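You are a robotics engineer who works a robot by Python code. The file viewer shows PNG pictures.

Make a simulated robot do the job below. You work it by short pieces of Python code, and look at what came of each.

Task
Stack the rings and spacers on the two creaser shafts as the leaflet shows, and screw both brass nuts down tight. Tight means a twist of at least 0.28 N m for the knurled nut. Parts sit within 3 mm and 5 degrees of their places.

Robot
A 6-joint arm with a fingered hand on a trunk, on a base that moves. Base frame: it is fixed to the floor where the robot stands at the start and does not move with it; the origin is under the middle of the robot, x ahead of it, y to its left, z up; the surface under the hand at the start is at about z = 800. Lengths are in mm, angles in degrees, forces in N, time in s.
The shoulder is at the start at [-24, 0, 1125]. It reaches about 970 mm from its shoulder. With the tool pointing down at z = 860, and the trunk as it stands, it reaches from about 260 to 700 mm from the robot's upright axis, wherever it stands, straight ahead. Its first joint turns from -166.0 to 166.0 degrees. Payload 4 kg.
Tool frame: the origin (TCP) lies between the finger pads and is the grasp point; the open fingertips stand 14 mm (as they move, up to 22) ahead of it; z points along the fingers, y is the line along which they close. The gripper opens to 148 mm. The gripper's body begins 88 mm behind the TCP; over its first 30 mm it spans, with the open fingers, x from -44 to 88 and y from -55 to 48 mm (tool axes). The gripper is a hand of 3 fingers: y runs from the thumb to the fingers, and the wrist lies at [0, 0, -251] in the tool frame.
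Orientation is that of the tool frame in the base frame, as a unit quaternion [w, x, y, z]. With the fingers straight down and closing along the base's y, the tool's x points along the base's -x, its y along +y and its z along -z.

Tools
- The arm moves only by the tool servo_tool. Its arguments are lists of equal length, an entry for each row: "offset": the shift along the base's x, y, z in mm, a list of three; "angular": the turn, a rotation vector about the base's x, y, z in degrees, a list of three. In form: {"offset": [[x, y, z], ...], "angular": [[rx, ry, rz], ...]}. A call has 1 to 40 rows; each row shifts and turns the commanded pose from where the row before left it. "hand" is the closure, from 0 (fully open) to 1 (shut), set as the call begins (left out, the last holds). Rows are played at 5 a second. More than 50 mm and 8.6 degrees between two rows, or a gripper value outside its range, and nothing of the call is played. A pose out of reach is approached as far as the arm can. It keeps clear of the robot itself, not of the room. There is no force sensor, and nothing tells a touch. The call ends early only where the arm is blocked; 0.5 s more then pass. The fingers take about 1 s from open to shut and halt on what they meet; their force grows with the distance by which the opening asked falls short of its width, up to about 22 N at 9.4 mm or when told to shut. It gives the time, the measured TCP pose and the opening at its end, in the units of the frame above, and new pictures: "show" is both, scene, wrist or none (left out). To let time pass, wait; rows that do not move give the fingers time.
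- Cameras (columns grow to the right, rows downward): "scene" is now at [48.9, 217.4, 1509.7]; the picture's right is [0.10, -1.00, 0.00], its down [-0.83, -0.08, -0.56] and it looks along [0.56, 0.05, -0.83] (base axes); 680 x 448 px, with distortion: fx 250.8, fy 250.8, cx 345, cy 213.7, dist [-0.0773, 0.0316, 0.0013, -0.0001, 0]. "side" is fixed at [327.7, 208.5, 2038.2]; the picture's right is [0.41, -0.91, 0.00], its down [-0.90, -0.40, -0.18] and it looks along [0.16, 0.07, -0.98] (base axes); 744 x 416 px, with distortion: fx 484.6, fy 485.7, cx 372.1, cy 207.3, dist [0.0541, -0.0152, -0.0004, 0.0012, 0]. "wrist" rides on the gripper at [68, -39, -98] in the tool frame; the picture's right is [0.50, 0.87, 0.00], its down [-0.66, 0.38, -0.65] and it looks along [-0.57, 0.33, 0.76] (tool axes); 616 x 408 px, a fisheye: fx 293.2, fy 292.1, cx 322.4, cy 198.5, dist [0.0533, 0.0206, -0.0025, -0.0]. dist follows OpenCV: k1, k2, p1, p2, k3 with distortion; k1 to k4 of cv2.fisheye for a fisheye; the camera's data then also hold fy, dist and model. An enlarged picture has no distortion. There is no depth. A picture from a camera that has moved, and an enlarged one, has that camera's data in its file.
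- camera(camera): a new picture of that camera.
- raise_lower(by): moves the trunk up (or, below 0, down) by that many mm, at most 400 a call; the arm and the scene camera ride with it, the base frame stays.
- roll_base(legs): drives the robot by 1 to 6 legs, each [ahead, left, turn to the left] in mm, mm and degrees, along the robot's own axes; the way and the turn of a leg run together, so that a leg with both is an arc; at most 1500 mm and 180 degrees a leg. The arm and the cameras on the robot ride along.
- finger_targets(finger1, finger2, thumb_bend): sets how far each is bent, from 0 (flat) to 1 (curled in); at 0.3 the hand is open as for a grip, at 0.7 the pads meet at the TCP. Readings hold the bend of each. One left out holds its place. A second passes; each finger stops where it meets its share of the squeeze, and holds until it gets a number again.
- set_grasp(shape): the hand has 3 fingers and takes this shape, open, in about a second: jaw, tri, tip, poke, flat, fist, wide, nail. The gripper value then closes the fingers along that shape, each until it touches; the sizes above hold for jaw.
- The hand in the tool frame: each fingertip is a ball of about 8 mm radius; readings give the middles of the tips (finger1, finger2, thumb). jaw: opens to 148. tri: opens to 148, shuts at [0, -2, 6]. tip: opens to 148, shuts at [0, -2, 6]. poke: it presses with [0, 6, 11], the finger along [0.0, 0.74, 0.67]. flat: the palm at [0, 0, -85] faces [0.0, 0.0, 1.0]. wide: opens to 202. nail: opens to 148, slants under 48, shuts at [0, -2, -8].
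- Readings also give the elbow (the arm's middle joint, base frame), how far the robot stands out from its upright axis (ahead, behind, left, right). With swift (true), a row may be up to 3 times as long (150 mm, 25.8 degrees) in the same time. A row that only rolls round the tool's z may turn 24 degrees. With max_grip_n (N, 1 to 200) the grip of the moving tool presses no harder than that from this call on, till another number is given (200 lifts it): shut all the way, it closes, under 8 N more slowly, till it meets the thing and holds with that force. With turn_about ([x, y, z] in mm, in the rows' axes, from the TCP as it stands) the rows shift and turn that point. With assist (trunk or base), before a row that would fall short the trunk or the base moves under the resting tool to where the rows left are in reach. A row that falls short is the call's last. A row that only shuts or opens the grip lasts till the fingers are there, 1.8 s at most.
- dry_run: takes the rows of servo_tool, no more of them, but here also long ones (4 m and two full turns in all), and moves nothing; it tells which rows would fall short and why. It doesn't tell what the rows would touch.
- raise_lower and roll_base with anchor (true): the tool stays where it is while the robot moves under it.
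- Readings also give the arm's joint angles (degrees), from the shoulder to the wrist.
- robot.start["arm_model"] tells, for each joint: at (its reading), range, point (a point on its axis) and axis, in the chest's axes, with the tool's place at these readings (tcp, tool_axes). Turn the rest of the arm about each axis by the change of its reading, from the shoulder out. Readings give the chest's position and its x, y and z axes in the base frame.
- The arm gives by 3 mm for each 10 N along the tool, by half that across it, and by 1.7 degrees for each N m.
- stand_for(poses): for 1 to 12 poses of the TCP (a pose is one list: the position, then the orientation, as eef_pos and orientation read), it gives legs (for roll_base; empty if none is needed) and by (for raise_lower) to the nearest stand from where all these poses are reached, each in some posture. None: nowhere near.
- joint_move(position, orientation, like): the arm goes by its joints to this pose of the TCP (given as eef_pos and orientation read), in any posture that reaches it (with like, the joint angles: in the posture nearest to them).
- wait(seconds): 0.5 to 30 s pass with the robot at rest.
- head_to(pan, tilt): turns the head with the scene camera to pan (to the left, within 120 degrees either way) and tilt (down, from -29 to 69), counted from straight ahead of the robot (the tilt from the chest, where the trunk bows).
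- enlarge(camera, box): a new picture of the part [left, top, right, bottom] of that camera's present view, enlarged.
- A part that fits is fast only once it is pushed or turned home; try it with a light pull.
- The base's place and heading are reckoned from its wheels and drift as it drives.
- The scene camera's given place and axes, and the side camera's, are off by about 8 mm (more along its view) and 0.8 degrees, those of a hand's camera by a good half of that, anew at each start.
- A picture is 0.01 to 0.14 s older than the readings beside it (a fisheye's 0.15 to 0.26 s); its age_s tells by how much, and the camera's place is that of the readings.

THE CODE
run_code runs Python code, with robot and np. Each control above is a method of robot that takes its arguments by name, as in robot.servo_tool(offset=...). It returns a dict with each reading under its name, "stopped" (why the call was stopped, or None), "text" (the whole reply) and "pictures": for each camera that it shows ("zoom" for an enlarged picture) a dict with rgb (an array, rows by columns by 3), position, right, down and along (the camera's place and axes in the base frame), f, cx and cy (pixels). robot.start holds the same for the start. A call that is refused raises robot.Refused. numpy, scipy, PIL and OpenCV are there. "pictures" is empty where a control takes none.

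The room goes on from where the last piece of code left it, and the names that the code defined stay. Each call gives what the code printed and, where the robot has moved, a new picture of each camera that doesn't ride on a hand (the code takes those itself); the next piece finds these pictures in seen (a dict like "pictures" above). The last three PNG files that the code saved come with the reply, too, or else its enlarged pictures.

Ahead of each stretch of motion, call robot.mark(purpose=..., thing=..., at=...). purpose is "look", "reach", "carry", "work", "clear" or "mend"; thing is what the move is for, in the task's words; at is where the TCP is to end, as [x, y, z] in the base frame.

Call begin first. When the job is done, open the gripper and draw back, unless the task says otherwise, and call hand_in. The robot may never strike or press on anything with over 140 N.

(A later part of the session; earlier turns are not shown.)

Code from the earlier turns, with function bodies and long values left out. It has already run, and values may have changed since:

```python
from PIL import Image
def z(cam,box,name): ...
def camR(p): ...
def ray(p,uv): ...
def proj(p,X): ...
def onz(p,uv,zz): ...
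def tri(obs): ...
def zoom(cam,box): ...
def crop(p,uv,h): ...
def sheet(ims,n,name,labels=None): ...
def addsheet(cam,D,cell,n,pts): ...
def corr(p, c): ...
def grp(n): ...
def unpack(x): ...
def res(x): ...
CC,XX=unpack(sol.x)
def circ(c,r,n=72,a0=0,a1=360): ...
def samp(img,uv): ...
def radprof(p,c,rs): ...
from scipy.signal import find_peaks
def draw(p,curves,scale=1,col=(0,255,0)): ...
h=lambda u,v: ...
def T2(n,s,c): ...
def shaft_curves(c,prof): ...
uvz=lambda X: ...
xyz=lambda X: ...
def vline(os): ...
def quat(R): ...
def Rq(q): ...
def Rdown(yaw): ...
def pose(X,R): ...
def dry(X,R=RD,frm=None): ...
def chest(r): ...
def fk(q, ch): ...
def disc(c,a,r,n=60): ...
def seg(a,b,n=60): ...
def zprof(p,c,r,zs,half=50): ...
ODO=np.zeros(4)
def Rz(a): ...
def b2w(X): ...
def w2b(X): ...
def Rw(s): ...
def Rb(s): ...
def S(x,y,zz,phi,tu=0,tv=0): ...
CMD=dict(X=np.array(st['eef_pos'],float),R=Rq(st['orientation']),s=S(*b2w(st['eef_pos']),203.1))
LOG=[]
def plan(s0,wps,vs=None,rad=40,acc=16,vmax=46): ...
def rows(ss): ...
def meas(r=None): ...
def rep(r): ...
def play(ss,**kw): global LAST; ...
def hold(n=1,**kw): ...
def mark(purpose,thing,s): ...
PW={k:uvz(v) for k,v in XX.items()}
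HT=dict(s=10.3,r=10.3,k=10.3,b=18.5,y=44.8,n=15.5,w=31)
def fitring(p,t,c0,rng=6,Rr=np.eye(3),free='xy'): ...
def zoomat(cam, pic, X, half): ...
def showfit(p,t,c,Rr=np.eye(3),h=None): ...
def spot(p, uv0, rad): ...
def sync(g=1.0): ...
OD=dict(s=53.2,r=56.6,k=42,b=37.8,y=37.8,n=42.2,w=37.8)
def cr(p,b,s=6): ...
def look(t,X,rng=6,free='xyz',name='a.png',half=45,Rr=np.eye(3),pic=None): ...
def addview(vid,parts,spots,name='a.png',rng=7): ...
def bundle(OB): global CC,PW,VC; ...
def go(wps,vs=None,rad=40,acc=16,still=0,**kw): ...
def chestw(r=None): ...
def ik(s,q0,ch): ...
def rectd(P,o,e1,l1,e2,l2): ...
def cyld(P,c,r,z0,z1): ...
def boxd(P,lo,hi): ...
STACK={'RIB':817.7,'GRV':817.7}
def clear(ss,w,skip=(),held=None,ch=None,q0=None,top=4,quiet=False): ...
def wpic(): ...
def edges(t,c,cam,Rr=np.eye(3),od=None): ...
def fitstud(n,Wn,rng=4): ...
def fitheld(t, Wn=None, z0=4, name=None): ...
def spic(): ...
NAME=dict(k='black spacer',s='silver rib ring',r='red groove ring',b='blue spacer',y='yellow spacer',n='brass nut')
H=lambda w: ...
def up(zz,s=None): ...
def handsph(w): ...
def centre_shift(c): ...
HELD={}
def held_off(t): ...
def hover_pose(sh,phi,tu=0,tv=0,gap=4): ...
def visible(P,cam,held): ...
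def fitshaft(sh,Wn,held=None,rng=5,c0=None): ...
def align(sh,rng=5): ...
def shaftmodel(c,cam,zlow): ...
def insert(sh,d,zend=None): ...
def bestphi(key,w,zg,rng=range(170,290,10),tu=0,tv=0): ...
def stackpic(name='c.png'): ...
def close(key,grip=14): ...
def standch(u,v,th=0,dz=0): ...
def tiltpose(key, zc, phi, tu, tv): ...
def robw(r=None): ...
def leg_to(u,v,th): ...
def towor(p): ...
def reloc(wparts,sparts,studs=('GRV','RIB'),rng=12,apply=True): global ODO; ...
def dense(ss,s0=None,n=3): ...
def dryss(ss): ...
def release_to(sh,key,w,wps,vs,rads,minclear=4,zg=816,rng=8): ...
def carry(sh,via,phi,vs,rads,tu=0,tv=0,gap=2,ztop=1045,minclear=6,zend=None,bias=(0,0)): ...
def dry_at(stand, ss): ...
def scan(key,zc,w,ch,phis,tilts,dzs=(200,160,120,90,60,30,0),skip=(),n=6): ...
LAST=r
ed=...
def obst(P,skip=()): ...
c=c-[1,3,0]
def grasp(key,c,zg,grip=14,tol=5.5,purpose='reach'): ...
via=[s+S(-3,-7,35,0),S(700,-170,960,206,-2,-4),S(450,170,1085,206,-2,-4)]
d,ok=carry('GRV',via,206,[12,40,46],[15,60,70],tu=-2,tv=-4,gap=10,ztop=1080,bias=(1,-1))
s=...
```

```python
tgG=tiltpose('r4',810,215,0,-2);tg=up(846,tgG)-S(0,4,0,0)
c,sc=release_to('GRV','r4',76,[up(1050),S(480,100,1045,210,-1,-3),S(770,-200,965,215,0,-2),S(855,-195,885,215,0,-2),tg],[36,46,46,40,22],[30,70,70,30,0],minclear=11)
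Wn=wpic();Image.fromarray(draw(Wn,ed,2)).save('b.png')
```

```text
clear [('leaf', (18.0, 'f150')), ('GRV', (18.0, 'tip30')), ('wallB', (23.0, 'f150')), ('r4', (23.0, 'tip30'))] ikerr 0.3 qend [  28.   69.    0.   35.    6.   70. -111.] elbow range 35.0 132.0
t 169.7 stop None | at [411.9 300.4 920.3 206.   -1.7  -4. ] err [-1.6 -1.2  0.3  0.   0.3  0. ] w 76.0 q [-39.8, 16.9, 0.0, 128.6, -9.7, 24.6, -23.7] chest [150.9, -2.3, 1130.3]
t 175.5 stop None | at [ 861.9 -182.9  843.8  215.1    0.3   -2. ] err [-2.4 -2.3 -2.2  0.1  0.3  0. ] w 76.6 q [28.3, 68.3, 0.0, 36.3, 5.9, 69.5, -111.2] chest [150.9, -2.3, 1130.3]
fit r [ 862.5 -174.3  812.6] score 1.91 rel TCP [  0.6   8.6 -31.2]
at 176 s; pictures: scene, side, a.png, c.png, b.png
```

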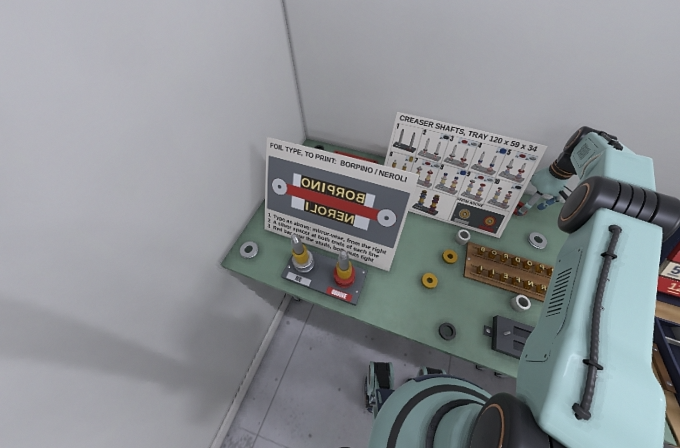

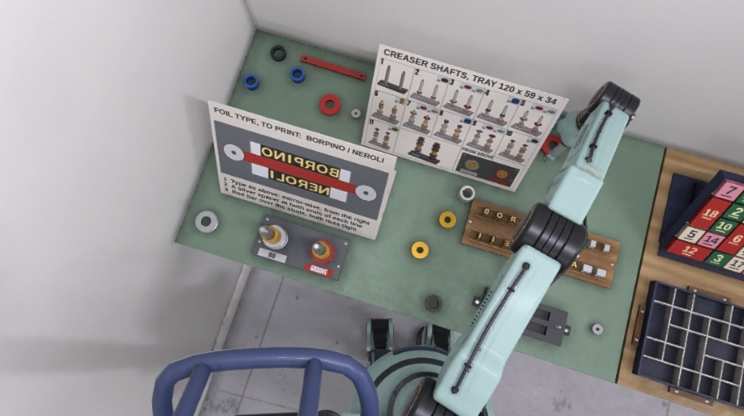

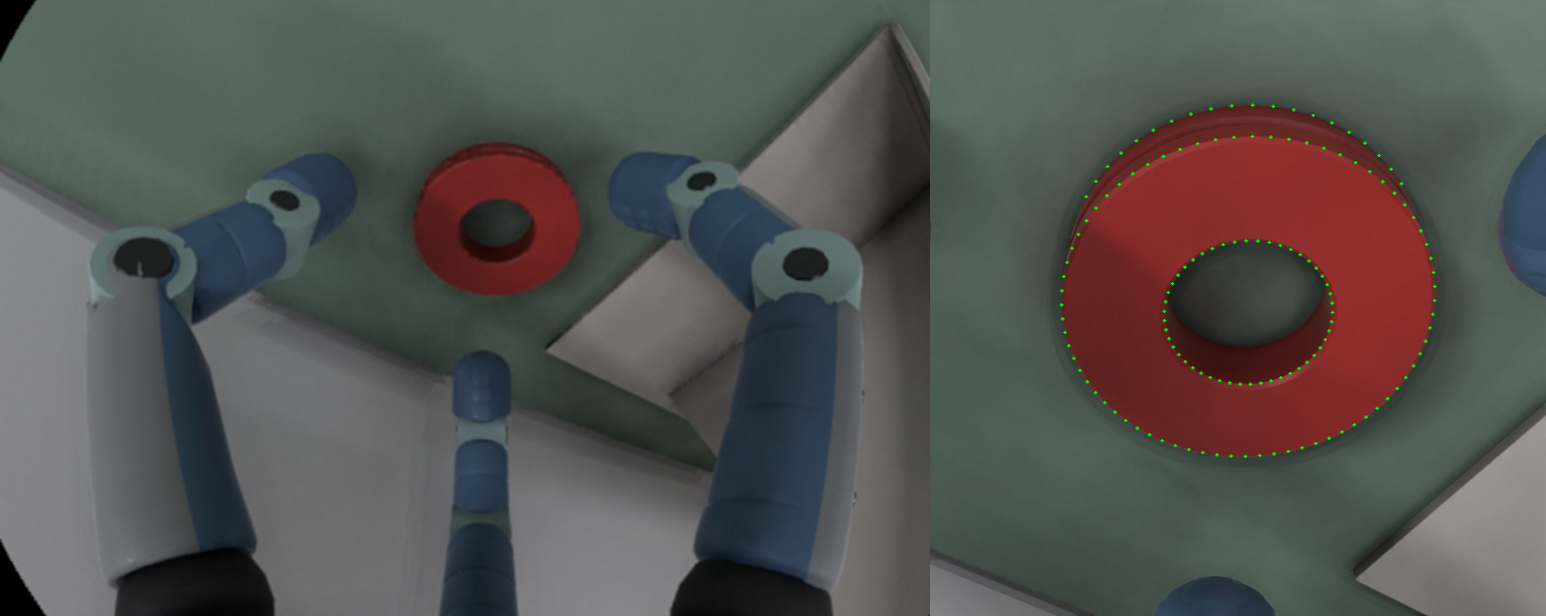

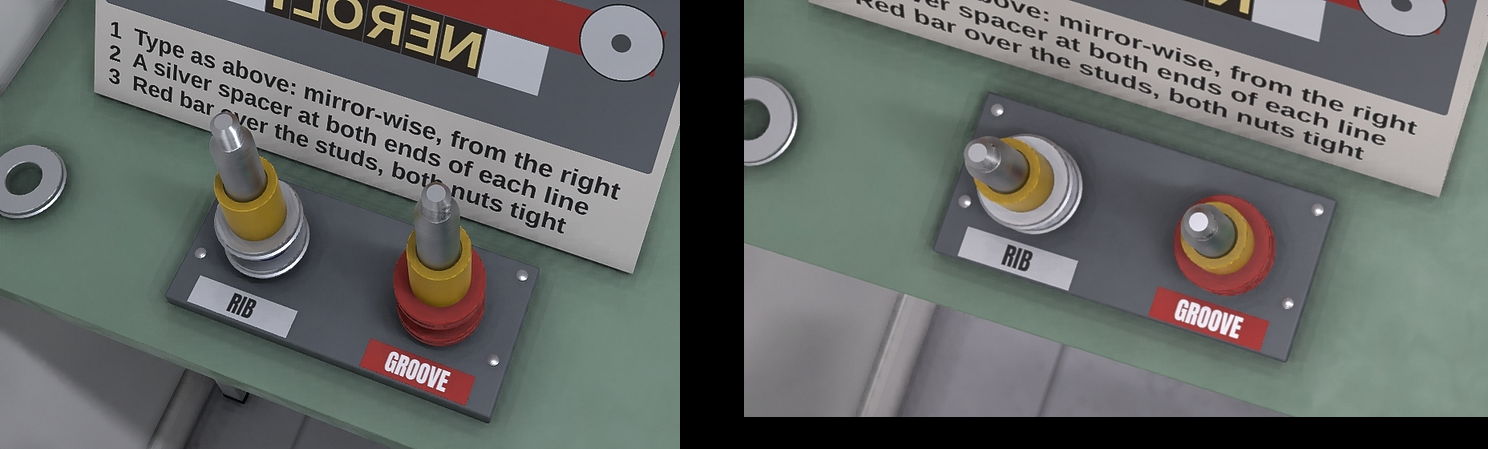

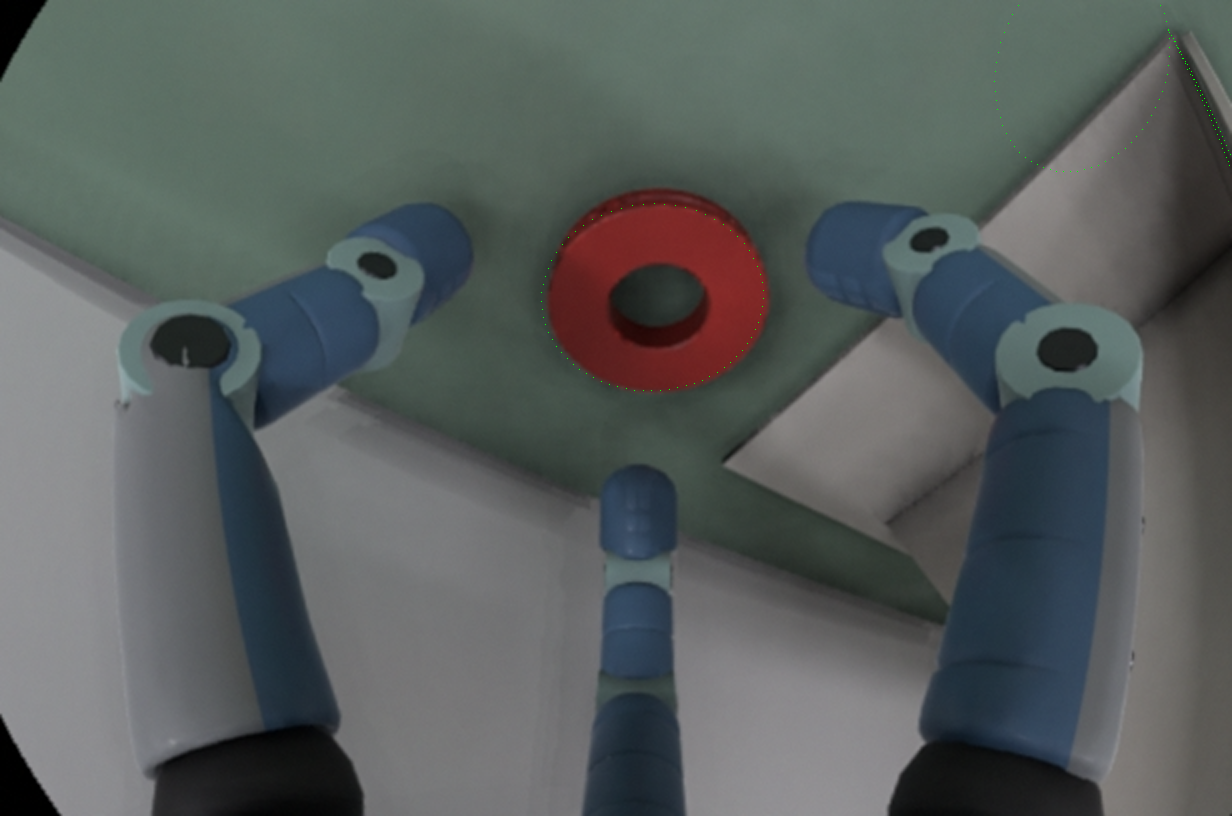

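```python
if grasp('r4',c-[0,1,0],815.5):
    Image.open('b.png').save('c.png')
    assert abs(LAST['gripper_width']-51.5)<4
    s=CMD['s']
    via=[s+S(0,-5,32,0),S(835,-197,890,215,0,-2),S(720,-185,975,215,0,-2),S(450,150,1060,212,0,-2)]
    d,ok=carry('GRV',via,215,[12,30,46,46],[15,30,70,70],tu=0,tv=-2,gap=3,ztop=1055,bias=(-1.5,-.5))
```

```text
t 176.9 stop None | at [ 864.6 -174.9  815.5  215.1    0.3   -2. ] err [-1.4 -1.5 -0.6  0.1  0.3  0. ] w 76.6 q [27.4, 71.8, 0.0, 33.7, 5.8, 68.6, -110.4] chest [150.9, -2.4, 1130.3]
fit r [ 862.3 -174.4  810.9] score 1.95 rel TCP [-2.3  0.5 -4.6]
off [-1.17  0.08]
t 178.6 stop None | at [ 864.7 -174.8  815.6  215.1    0.3   -2. ] err [-1.3 -1.4 -0.5  0.1  0.3  0. ] w 52.2 q [27.4, 71.8, 0.0, 33.7, 5.8, 68.5, -110.4] chest [150.9, -2.3, 1130.3]
[[29.9, 16.9, 5.1], [-27.7, 15.7, 4.5], [0.3, -31.8, 5.2]]
held r rel TCP (world axes) [-2.6  0.1 -1.5] tool axes [2.6 0.3 1.5] lean u,v [-0.4 -1.2] score 1.81
clear [('leaf', (14.0, 'wrist')), ('wallB', (21.0, 'f150')), ('leafbase', (33.0, 'held')), ('GRV', (36.0, 'held'))] ikerr 0.3 qend [-40.   4.   0. 120.  -5.  49. -38.] elbow range 34.0 131.0
clear [('RIB', (71.0, 'f150')), ('foil', (81.0, 'f150')), ('plate', (95.0, 'tip270')), ('foilbase', (118.0, 'tip150'))] ikerr 0.1 qend [-39.  18.   0. 125.  -7.  30. -35.] elbow range 122.0 125.0
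t 184.5 stop None | at [ 415.9  304.9 1008.3  214.9   -0.    -1.8] err [-1.  -0.5 -0.1 -0.1 -0.   0.2] w 51.8 q [-40.6, 8.2, 0.0, 121.6, -5.7, 43.1, -36.1] chest [150.9, -2.3, 1130.3]
held r rel TCP (world axes) [-2.4 -1.  -2.9] tool axes [ 2.5 -0.9  2.8] lean u,v [-0.6 -0.5] score 1.72
stud [412.4 304.4 993. ] 0.75 stud-ring [-1.1  0.4 -7. ]
ok True
at 185 s; pictures: scene, side, b.png, c.png, a.png
```

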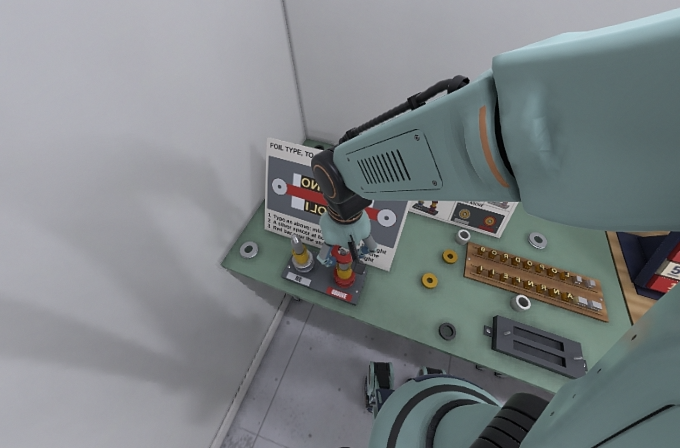

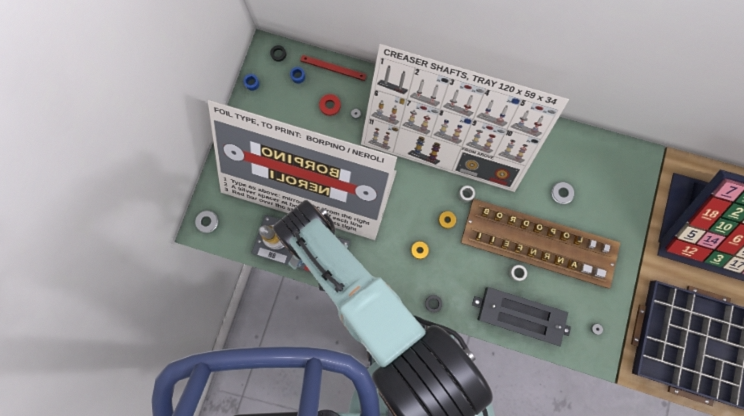

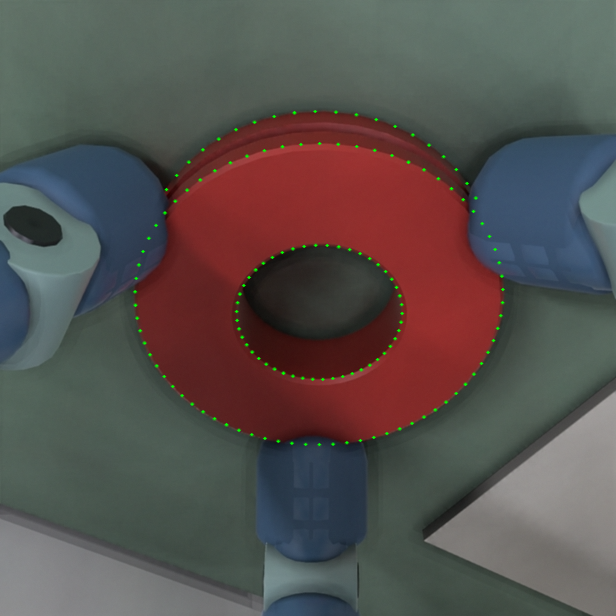

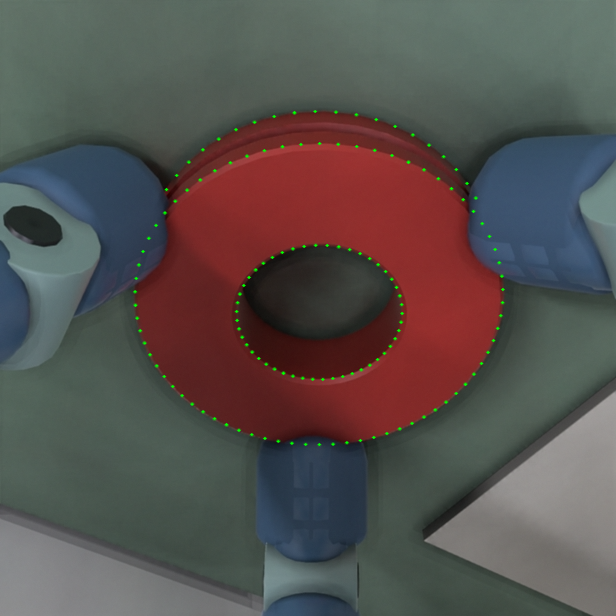

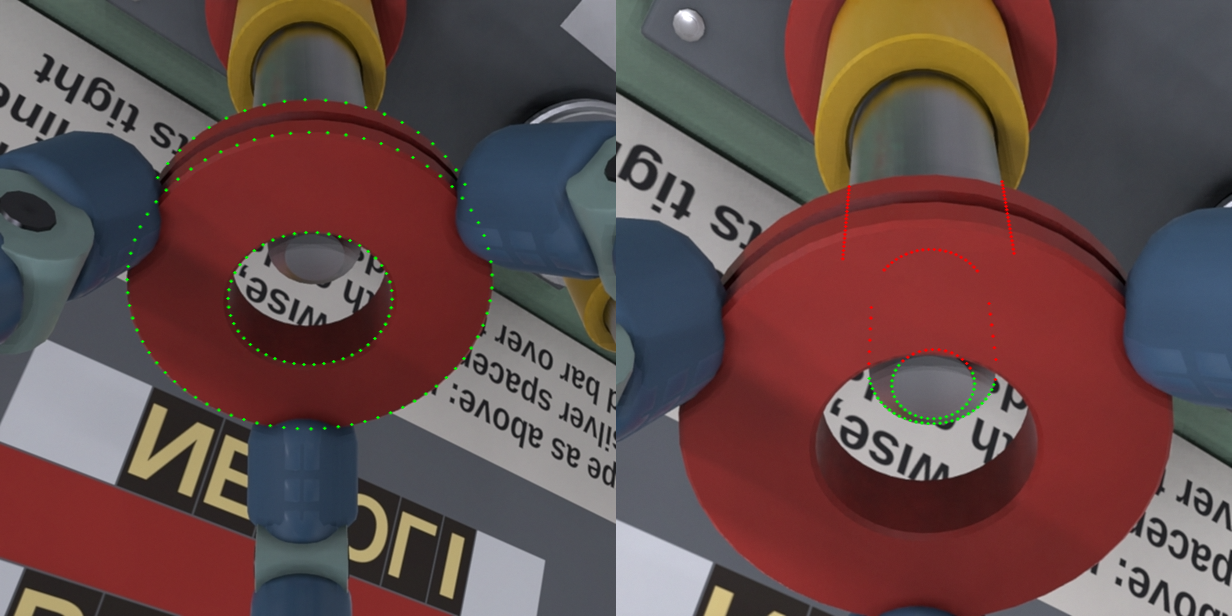

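```python
def stacktop(sh,t,cxy,Wn=None,rng=10):
    Wn=Wn or wpic();c=np.r_[cxy[:2],STACK[sh]];p=corr(zoomat('wrist',Wn,c,40),CC['wrist']);zs=np.arange(-rng,rng,.1)+STACK[sh]
    out=[]
    for r_ in(OD[t]/2,13.3):
        g=zprof(p,c,r_,zs,45);pk=find_peaks(g,prominence=g.max()*.3)[0];out.append(zs[pk].round(1))
    print('stack',sh,'model',round(STACK[sh],1),'outer/inner edge at',out)
stacktop('GRV','y',[412.4,304.4])
HELD['off'][2]=2.8
insert('GRV',d,zend=STACK['GRV']+13.6+5)
```

```text
stack GRV model 913.4 outer/inner edge at [array([917.3, 920.2]), array([918.])]
t 186.4 stop None | at [415.7 304.7 933.3 214.9  -0.   -1.7] err [-0.1 -1.1  1.3 -0.1 -0.   0.3] w 51.7 q [-39.8, 17.0, 0.0, 124.8, -7.4, 31.2, -34.9] chest [151.0, -3.0, 1129.2]
[[29.9, 15.4, 5.4], [-27.4, 16.4, 5.3], [0.3, -31.8, 5.2]]
at 186 s; pictures: scene, side, b.png
```

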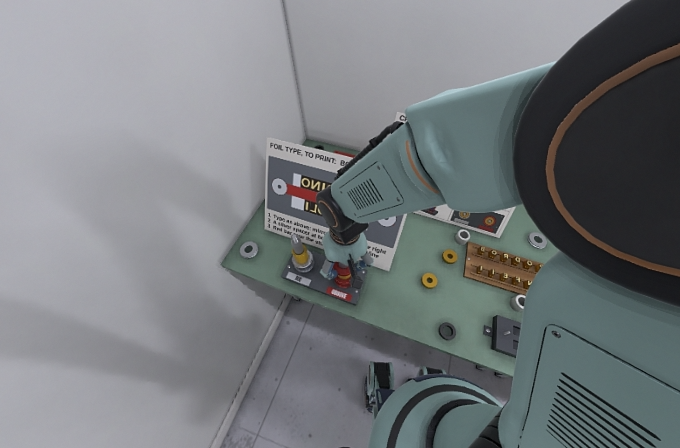

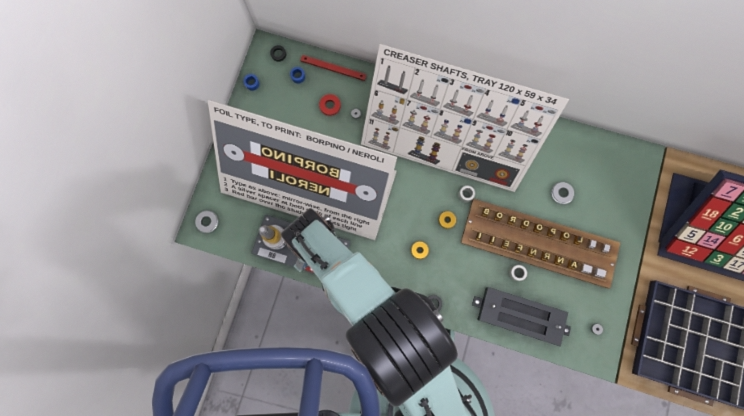

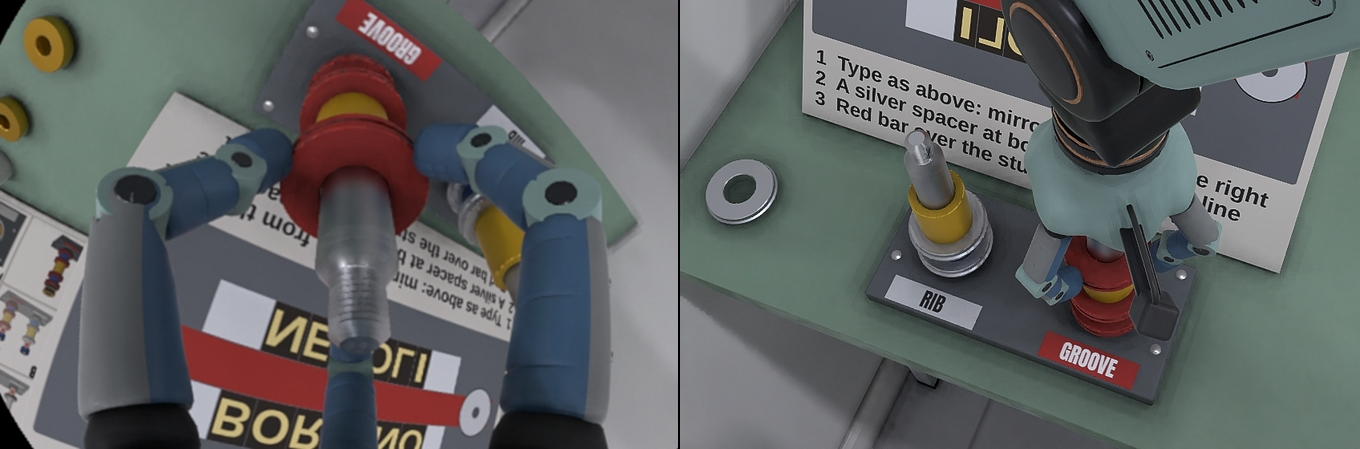

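```python
STACK['GRV']+=4;STACK['RIB']+=4
k=PW['s4'];tg=S(k[0]+1,k[1]+1,845,195)
c,sc=release_to('GRV','s4',76,[up(1045),S(470,120,1040,210),S(725,-215,940,196),tg],[36,46,46,28],[30,70,60,0],minclear=11)
```

```text
clear [('GRV', (14.0, 'tip270')), ('s4', (23.0, 'tip270')), ('wood', (35.0, 'f30')), ('leaf', (51.0, 'f150'))] ikerr 0.3 qend [ 35.  50.   0.  77.   6.  47. -99.] elbow range 77.0 131.0
t 187.6 stop None | at [416.3 305.4 931.5 214.9  -0.   -1.8] err [ 0.6 -0.4 -0.5 -0.1 -0.   0.2] w 77.1 q [-39.8, 17.2, 0.0, 124.9, -7.5, 30.8, -34.7] chest [150.5, -3.3, 1130.0]
t 193.2 stop None | at [ 751.4 -232.2  844.9  194.9    0.1   -0.1] err [ 1.2  0.  -0.1 -0.1  0.1 -0.1] w 76.8 q [34.6, 50.0, 0.0, 76.3, 5.9, 47.7, -98.9] chest [150.5, -3.3, 1130.0]
fit s [ 748.4 -231.7  813. ] score 2.09 rel TCP [ -3.    0.5 -31.9]
at 193 s; pictures: scene, side, a.png, c.png
```

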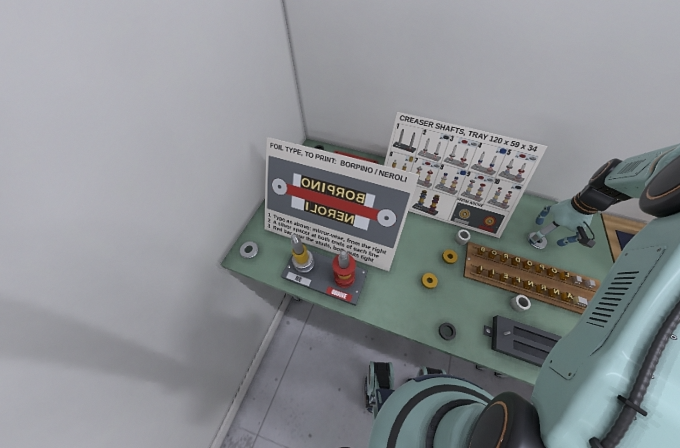

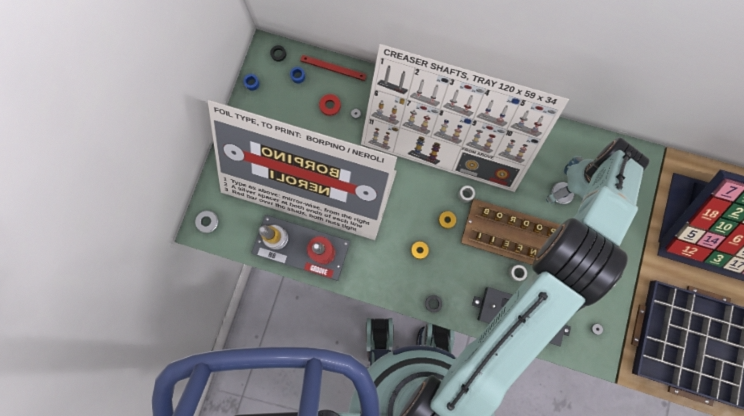

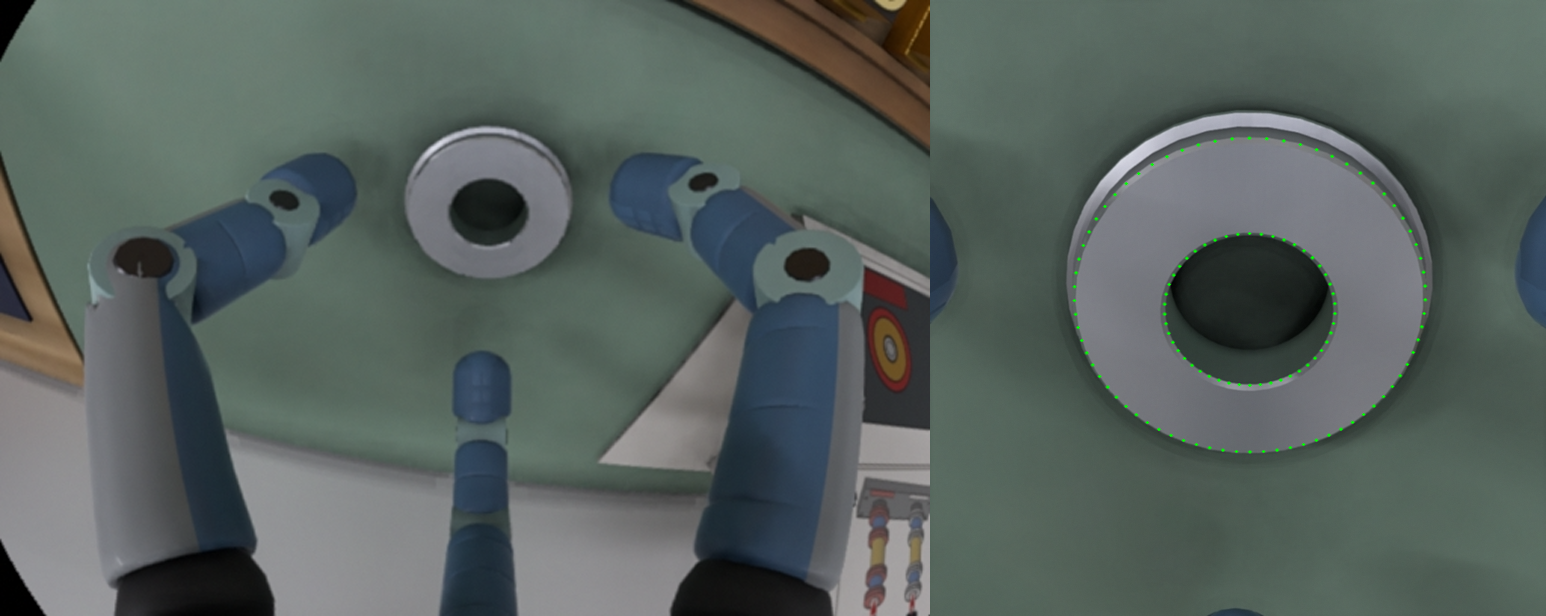

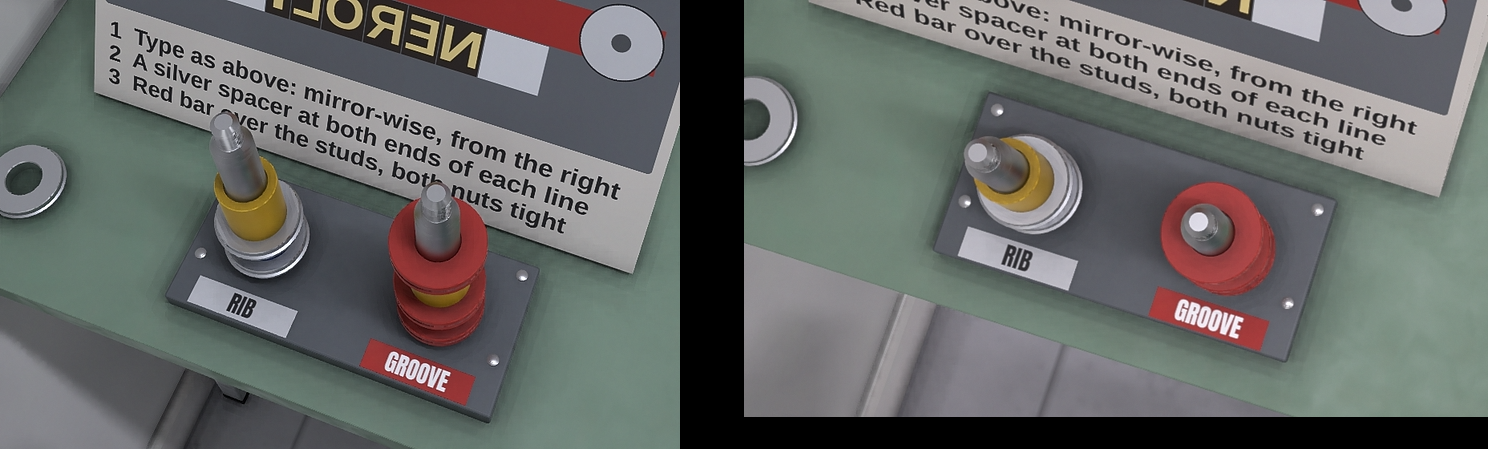

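```python
if grasp('s4',c,815.3):
    Image.open('b.png').save('c.png')
    assert abs(LAST['gripper_width']-50)<4.5
    via=[up(850),S(700,-205,945,197),S(440,230,1060,205)]
    d,ok=carry('RIB',via,210,[12,46,46],[15,60,80],gap=2,ztop=1055,bias=(-2,-1))
    if ok: insert('RIB',d,zend=STACK['RIB']+13.6+3)
```

```text
t 194.4 stop None | at [ 748.2 -232.4  816.3  195.     0.1   -0.1] err [ 0.   0.1  0.9  0.   0.1 -0.1] w 76.8 q [34.5, 52.7, 0.0, 76.4, 6.2, 44.9, -99.3] chest [150.5, -3.3, 1130.0]
fit s [ 748.1 -230.   813.2] score 2.09 rel TCP [-0.   2.4 -3.1]
off [0.91 1.63]
t 196.0 stop None | at [ 748.2 -232.3  816.2  195.     0.1   -0.1] err [ 0.   0.2  0.8  0.   0.1 -0.1] w 49.4 q [34.5, 52.7, 0.0, 76.4, 6.2, 44.9, -99.3] chest [150.6, -3.4, 1130.0]
[[28.0, 15.5, 6.2], [-30.2, 16.6, 6.1], [0.6, -31.1, 5.9]]
held s rel TCP (world axes) [ 1.1  1.6 -4.4] tool axes [-0.7  1.8  4.4] lean u,v [-1.5 -0.3] score 2.15
clear [('RIB', (32.0, 'held')), ('wood', (34.0, 'f30')), ('GRV', (47.0, 'held')), ('leaf', (63.0, 'f150'))] ikerr 0.3 qend [-50.  20.   0.  98.  -7.  57. -22.] elbow range 77.0 127.0
clear [('GRV', (30.0, 'f270')), ('foil', (87.0, 'f150')), ('plate', (103.0, 'tip30')), ('foilbase', (125.0, 'tip150'))] ikerr 0.0 qend [-49.  29.   0. 103.  -8.  43. -21.] elbow range 99.0 103.0
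t 201.7 stop None | at [ 411.4  425.6 1011.5  209.9    0.1    0.2] err [-1.5 -2.4  1.3 -0.1  0.1  0.2] w 48.9 q [-49.8, 22.5, 0.0, 99.6, -7.2, 53.4, -21.8] chest [150.5, -3.2, 1130.0]
held s rel TCP (world axes) [ 0.8  1.5 -3.1] tool axes [-0.8  1.5  3.1] lean u,v [-0.  -0.3] score 1.68
stud [412.9 428.7 993. ] 0.72 stud-ring [  0.7   1.6 -10. ]
ok True
t 203.7 stop None | at [413.3 429.5 935.4 209.8   0.1   0.2] err [-0.3 -0.1  1.4 -0.2  0.1  0.2] w 48.9 q [-48.8, 29.6, 0.0, 102.4, -8.2, 43.6, -21.1] chest [150.1, -3.5, 1130.0]
[[29.0, 16.1, 4.5], [-28.6, 17.0, 5.7], [0.5, -30.7, 5.6]]
at 204 s; pictures: scene, side, c.png, a.png, b.png
```

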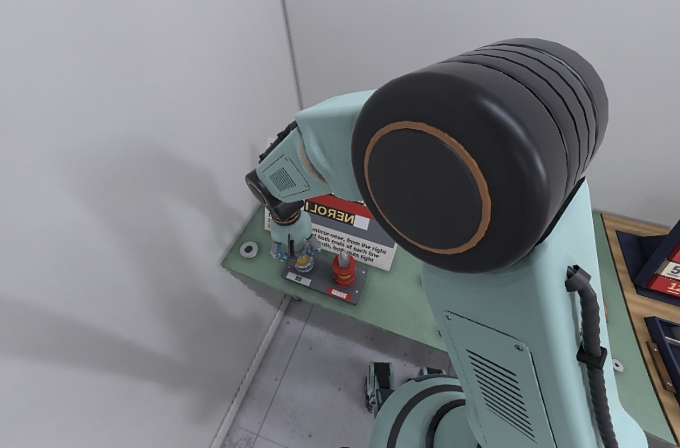

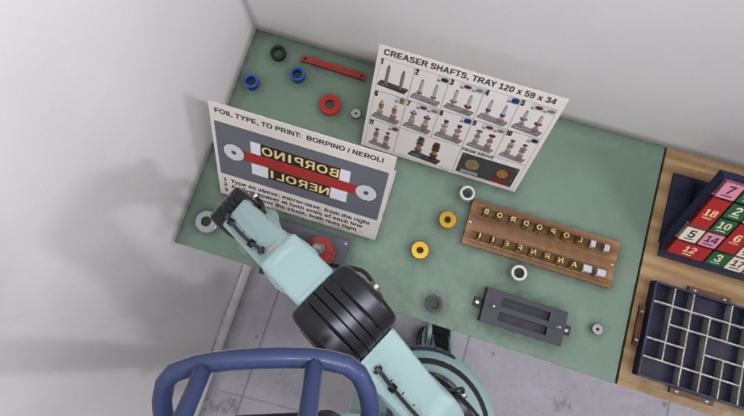

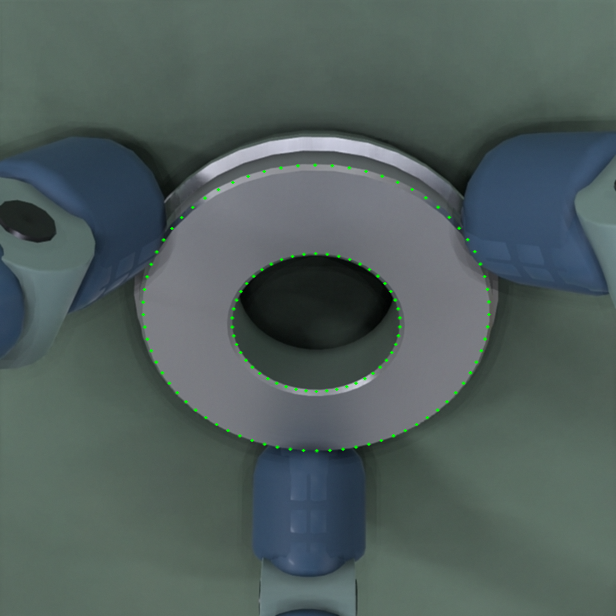

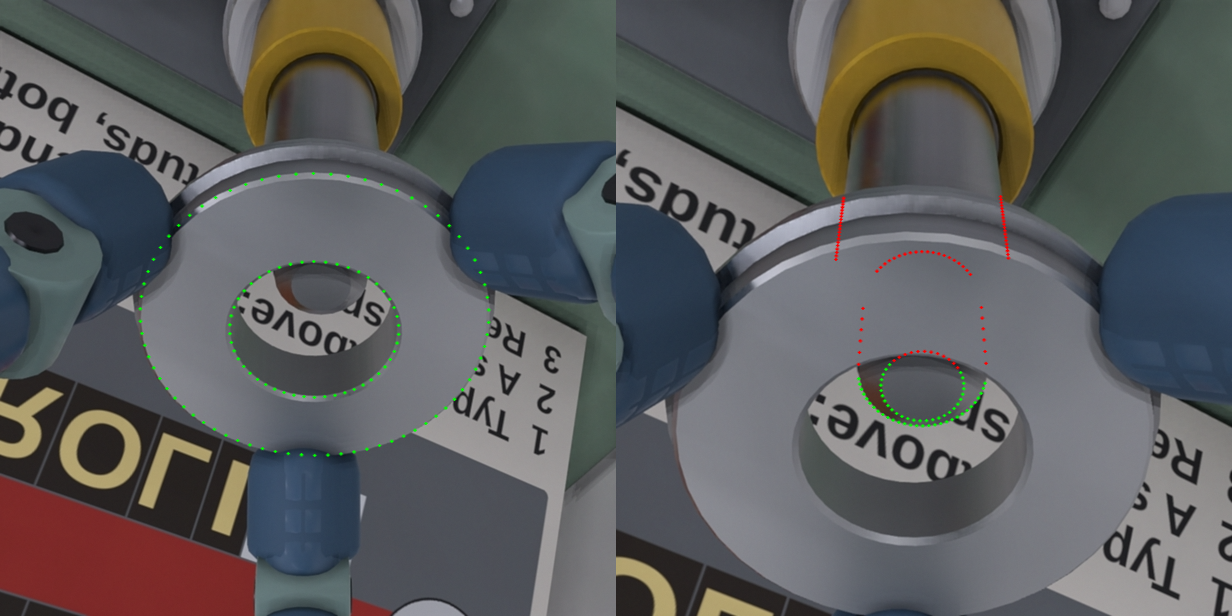

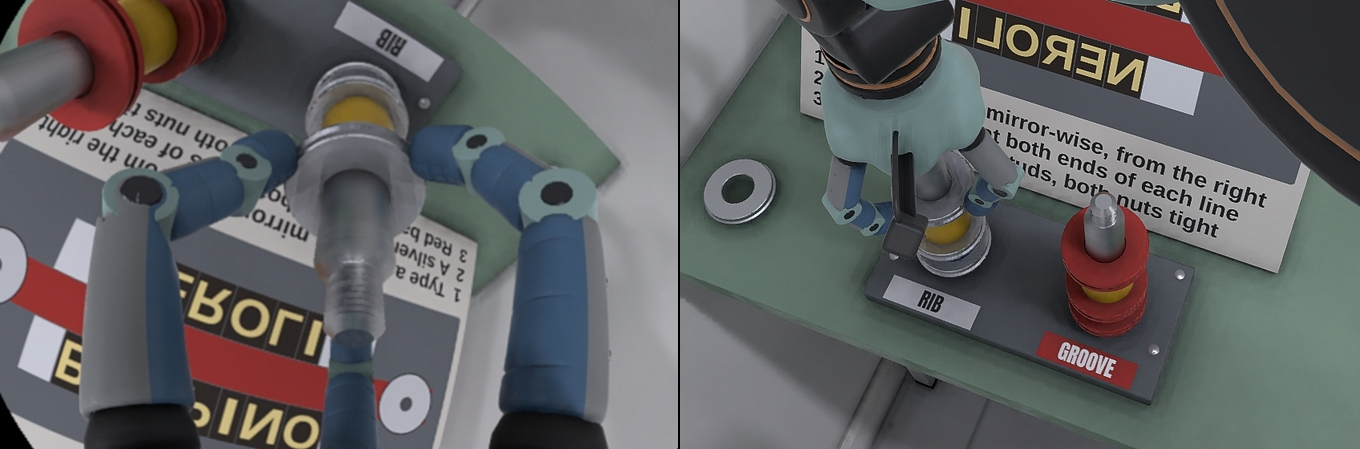

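```python
mark('clear','silver rib ring',up(1085));hold(1,hand=H(74));STACK['RIB']+=HT['s']
go([up(1085)],[40],hand=H(52))
leg=leg_to(168,326,0);print(leg)
robot.mark(purpose='reach',thing='blue spacer',at=[float(v) for v in w2b([793,643,820]).round()])
r=robot.roll_base(legs=[leg],anchor=True);LAST=r;LOG.append(r);print(r['text']);print(robw(),meas())
CMD['s']=meas()
reloc(['n2','s1'],['s1','k3','n2','w2'],studs=('RIB',));stackpic('b.png')
```

```text
t 204.8 stop None | at [414.2 427.3 934.6 209.8   0.1   0.1] err [ 0.6 -2.3  0.6 -0.2  0.1  0.1] w 74.3 q [-48.8, 29.6, 0.0, 102.3, -8.3, 43.5, -21.1] chest [150.5, -3.3, 1130.0]
t 206.5 stop None | at [ 413.3  430.  1084.4  209.8    0.1    0.1] err [-0.3  0.4 -0.6 -0.2  0.1  0.1] w 50.8 q [-50.6, 18.2, 0.0, 93.2, -6.5, 64.0, -22.4] chest [150.5, -3.4, 1130.0]
[10.134186786589755, 339.25574406897323, -14.121321084189448]
t: 213.8
eef_pos: [359.5, 486.7, 1083.9]
orientation: [-0.001, -0.06, 0.998, -0.002]
gripper_width: 50.9
shape: jaw
bend: [0.56, 0.56, 0.56]
fingertips: [[29.1, 17.5, 6.4], [-29.1, 17.2, 6.8], [-0.2, -32.9, 6.1]]
joint angles: [-23.9, -14.9, 0.0, 133.0, -3.8, 55.2, -63.8]
elbow: [104.6, 324.4, 1500.9]
trunk travel left (down, up): [-275.0, 42.0]
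robot x, y, heading: [131.0, 352.5, 7.2]
stands out: [312.0, 278.0, 335.0, 260.0]
chest position: [75.8, 344.8, 1129.1]
chest axes: [[0.9834, 0.1242, -0.1324], [-0.1254, 0.9921, -0.0005], [0.1313, 0.0171, 0.9912]]
head pan, tilt: [5.5, 56.0]
(np.float64(167.8451251564934), np.float64(328.4328414007278), np.float64(0.7213210841894471)) [ 410.03  435.99 1083.9   210.4     0.13    0.22]
w RIB [-5.5 -0.5  0. ] 1.11
w n2 [-5.   1.1  0. ] 1.83
w s1 [-6.5 -0.2  0. ] 1.41
s s1 [-5.6 -0.   0. ] 2.17
s k3 [-3.6 -0.5  0. ] 1.73
s n2 [-3.4 -0.2  0. ] 1.96
s w2 [-2.6 -0.4  0. ] 2.28
fix [ 3.78  1.92 -0.23] res [ 0.1 -0.4 -0.9  1.1 -0.2  0.1  0.4  0.2  0.1 -0.1  0.4 -0.2  0.3 -0.3]
ODO [ 1.66 -5.11  0.    0.29] robot [173.  329.7   0.5] hand [ 415.6  436.2 1083.9  210.2    0.1    0.2] shoulder [ 146.97  328.72 1125.13]
at 214 s; pictures: scene, side, a.png, b.png
```

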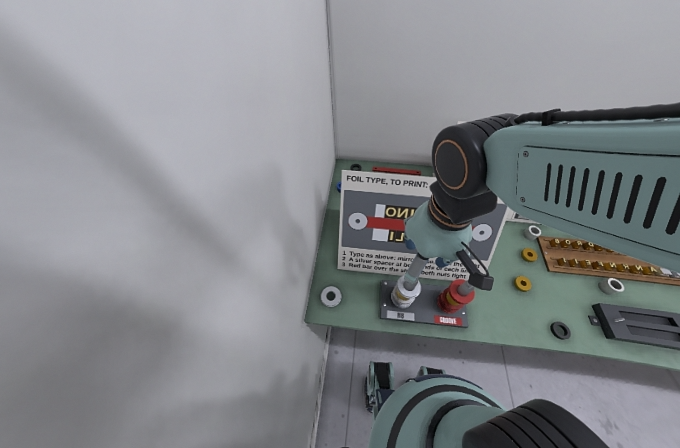

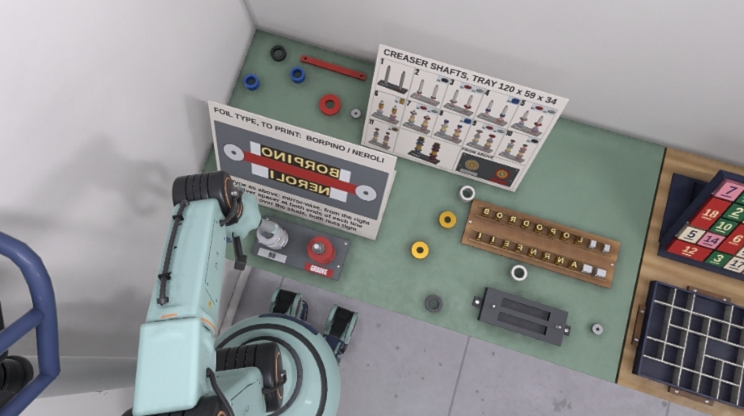

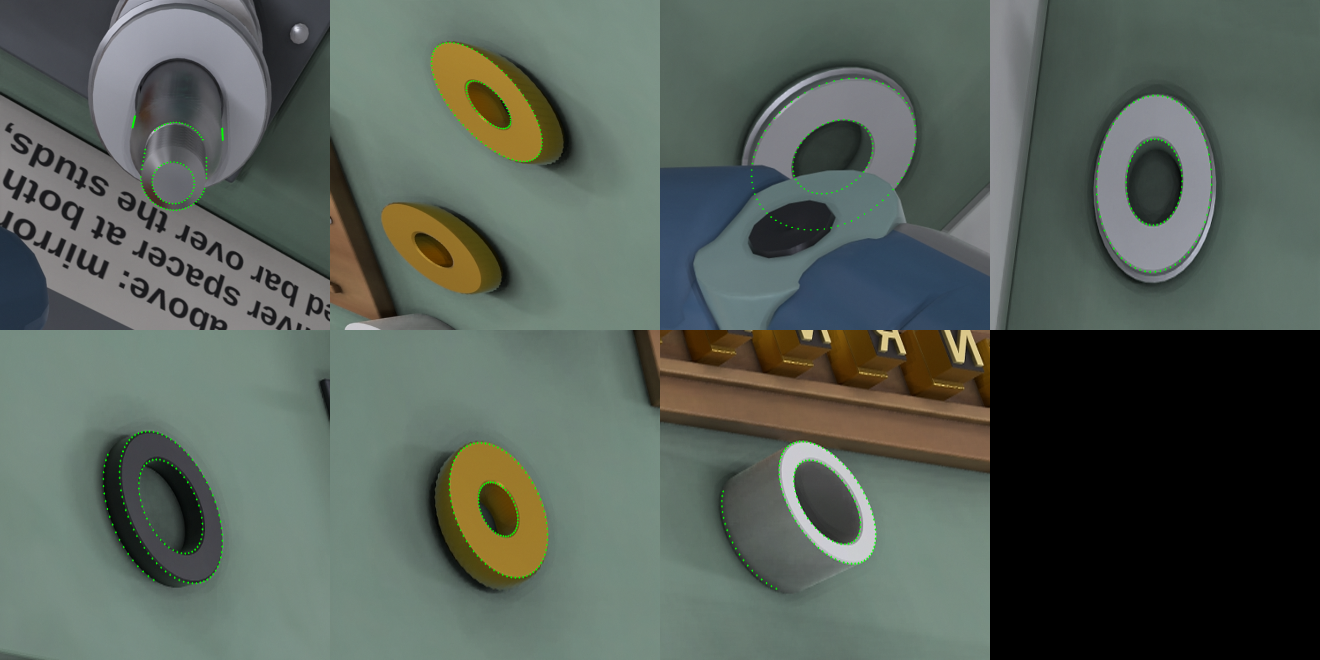

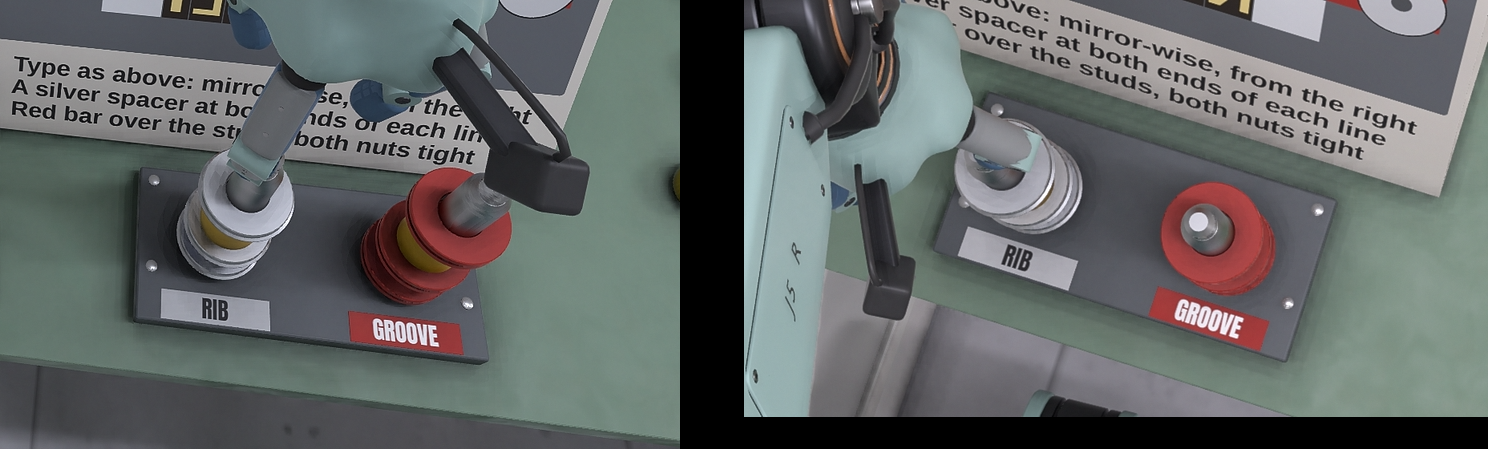

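```python
Wn=wpic();cs,sc,im=fitshaft('RIB',Wn,None,3);print(cs)
stacktop('RIB','s',cs,Wn)
pc=corr(zoomat('wrist',Wn,np.r_[cs[:2],929],45),CC['wrist']);print(fitring(pc,'s',np.r_[cs[:2],929],3,free='xyz'))
ch=chestw()
def scan(key,zc,w,ch,phis,tilts,dzs=(35,15,0),skip=(),n=6):
    out=[]
    for phi in phis:
        for tu,tv in tilts:
            s=tiltpose(key,zc,phi,tu,tv);az=np.degrees(np.arctan2(s[1]-ch[0][1],s[0]-ch[0][0]))
            o,e,q=clear([up(s[2]+dz,s) for dz in dzs],w,skip=[key]+list(skip),ch=ch,q0=[-20,65,0,40,0,60,np.clip(az-phi+116,-170,170)],quiet=True,top=3)
            out.append((o[0][1][0] if e<1 and q[3]>26 else -99,phi,tu,tv,o,q[[3,6]].round()))
    for l in sorted(out,key=lambda l:-l[0])[:n]: print(key,l[1:])
scan('b2',814,52,ch,(205,210,215),[(0,-5),(-2,-5),(-3,-5),(-3,-6)])
scan('b3',814,54,ch,range(180,300,15),[(-5,-1.5),(-6,-2)],skip=['b2'])
```

```text
[415.64 430.56 993.01]
stack RIB model 928.2 outer/inner edge at [array([925.5, 933.4]), array([930.8])]
(array([415.39, 430.37, 931.26]), np.float64(1.672573481361287))
b2 (210, -3, -6, [('wallL', (5.0, 'f30')), ('foil', (29.0, 'fore')), ('b3', (50.0, 'f270'))], array([ 43., -67.]))
b2 (210, 0, -5, [('wallL', (4.0, 'f30')), ('foil', (21.0, 'fore')), ('b3', (49.0, 'f270'))], array([ 33., -67.]))
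b2 (210, -2, -5, [('wallL', (4.0, 'f30')), ('foil', (27.0, 'fore')), ('b3', (50.0, 'f270'))], array([ 39., -66.]))
b2 (210, -3, -5, [('wallL', (4.0, 'f30')), ('foil', (28.0, 'fore')), ('b3', (51.0, 'f270'))], array([ 42., -66.]))
b2 (205, -3, -6, [('wallL', (0.0, 'f30')), ('foil', (29.0, 'fore')), ('b3', (54.0, 'f270'))], array([ 43., -62.]))
b2 (215, -3, -6, [('wallL', (0.0, 'f150')), ('foil', (29.0, 'fore')), ('b3', (46.0, 'f270'))], array([ 43., -72.]))
b3 (240, -5, -1.5, [('bar', (15.0, 'f270')), ('k4', (16.0, 'f150')), ('foil', (32.0, 'fore'))], array([  34., -103.]))
b3 (240, -6, -2, [('bar', (15.0, 'f270')), ('k4', (16.0, 'f150')), ('foil', (36.0, 'fore'))], array([  37., -104.]))
b3 (225, -5, -1.5, [('bar', (14.0, 'tip150')), ('k4', (18.0, 'f150')), ('foil', (32.0, 'fore'))], array([ 34., -88.]))
b3 (225, -6, -2, [('bar', (14.0, 'tip150')), ('k4', (19.0, 'f150')), ('foil', (36.0, 'fore'))], array([ 38., -89.]))
b3 (255, -5, -1.5, [('bar', (9.0, 'f270')), ('k4', (18.0, 'f150')), ('foil', (32.0, 'fore'))], array([  34., -118.]))
b3 (255, -6, -2, [('bar', (9.0, 'f270')), ('k4', (19.0, 'f150')), ('foil', (36.0, 'fore'))], array([  37., -118.]))
at 214 s; pictures: 615_zoom.png, 616_zoom.png, 617_zoom.png
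```

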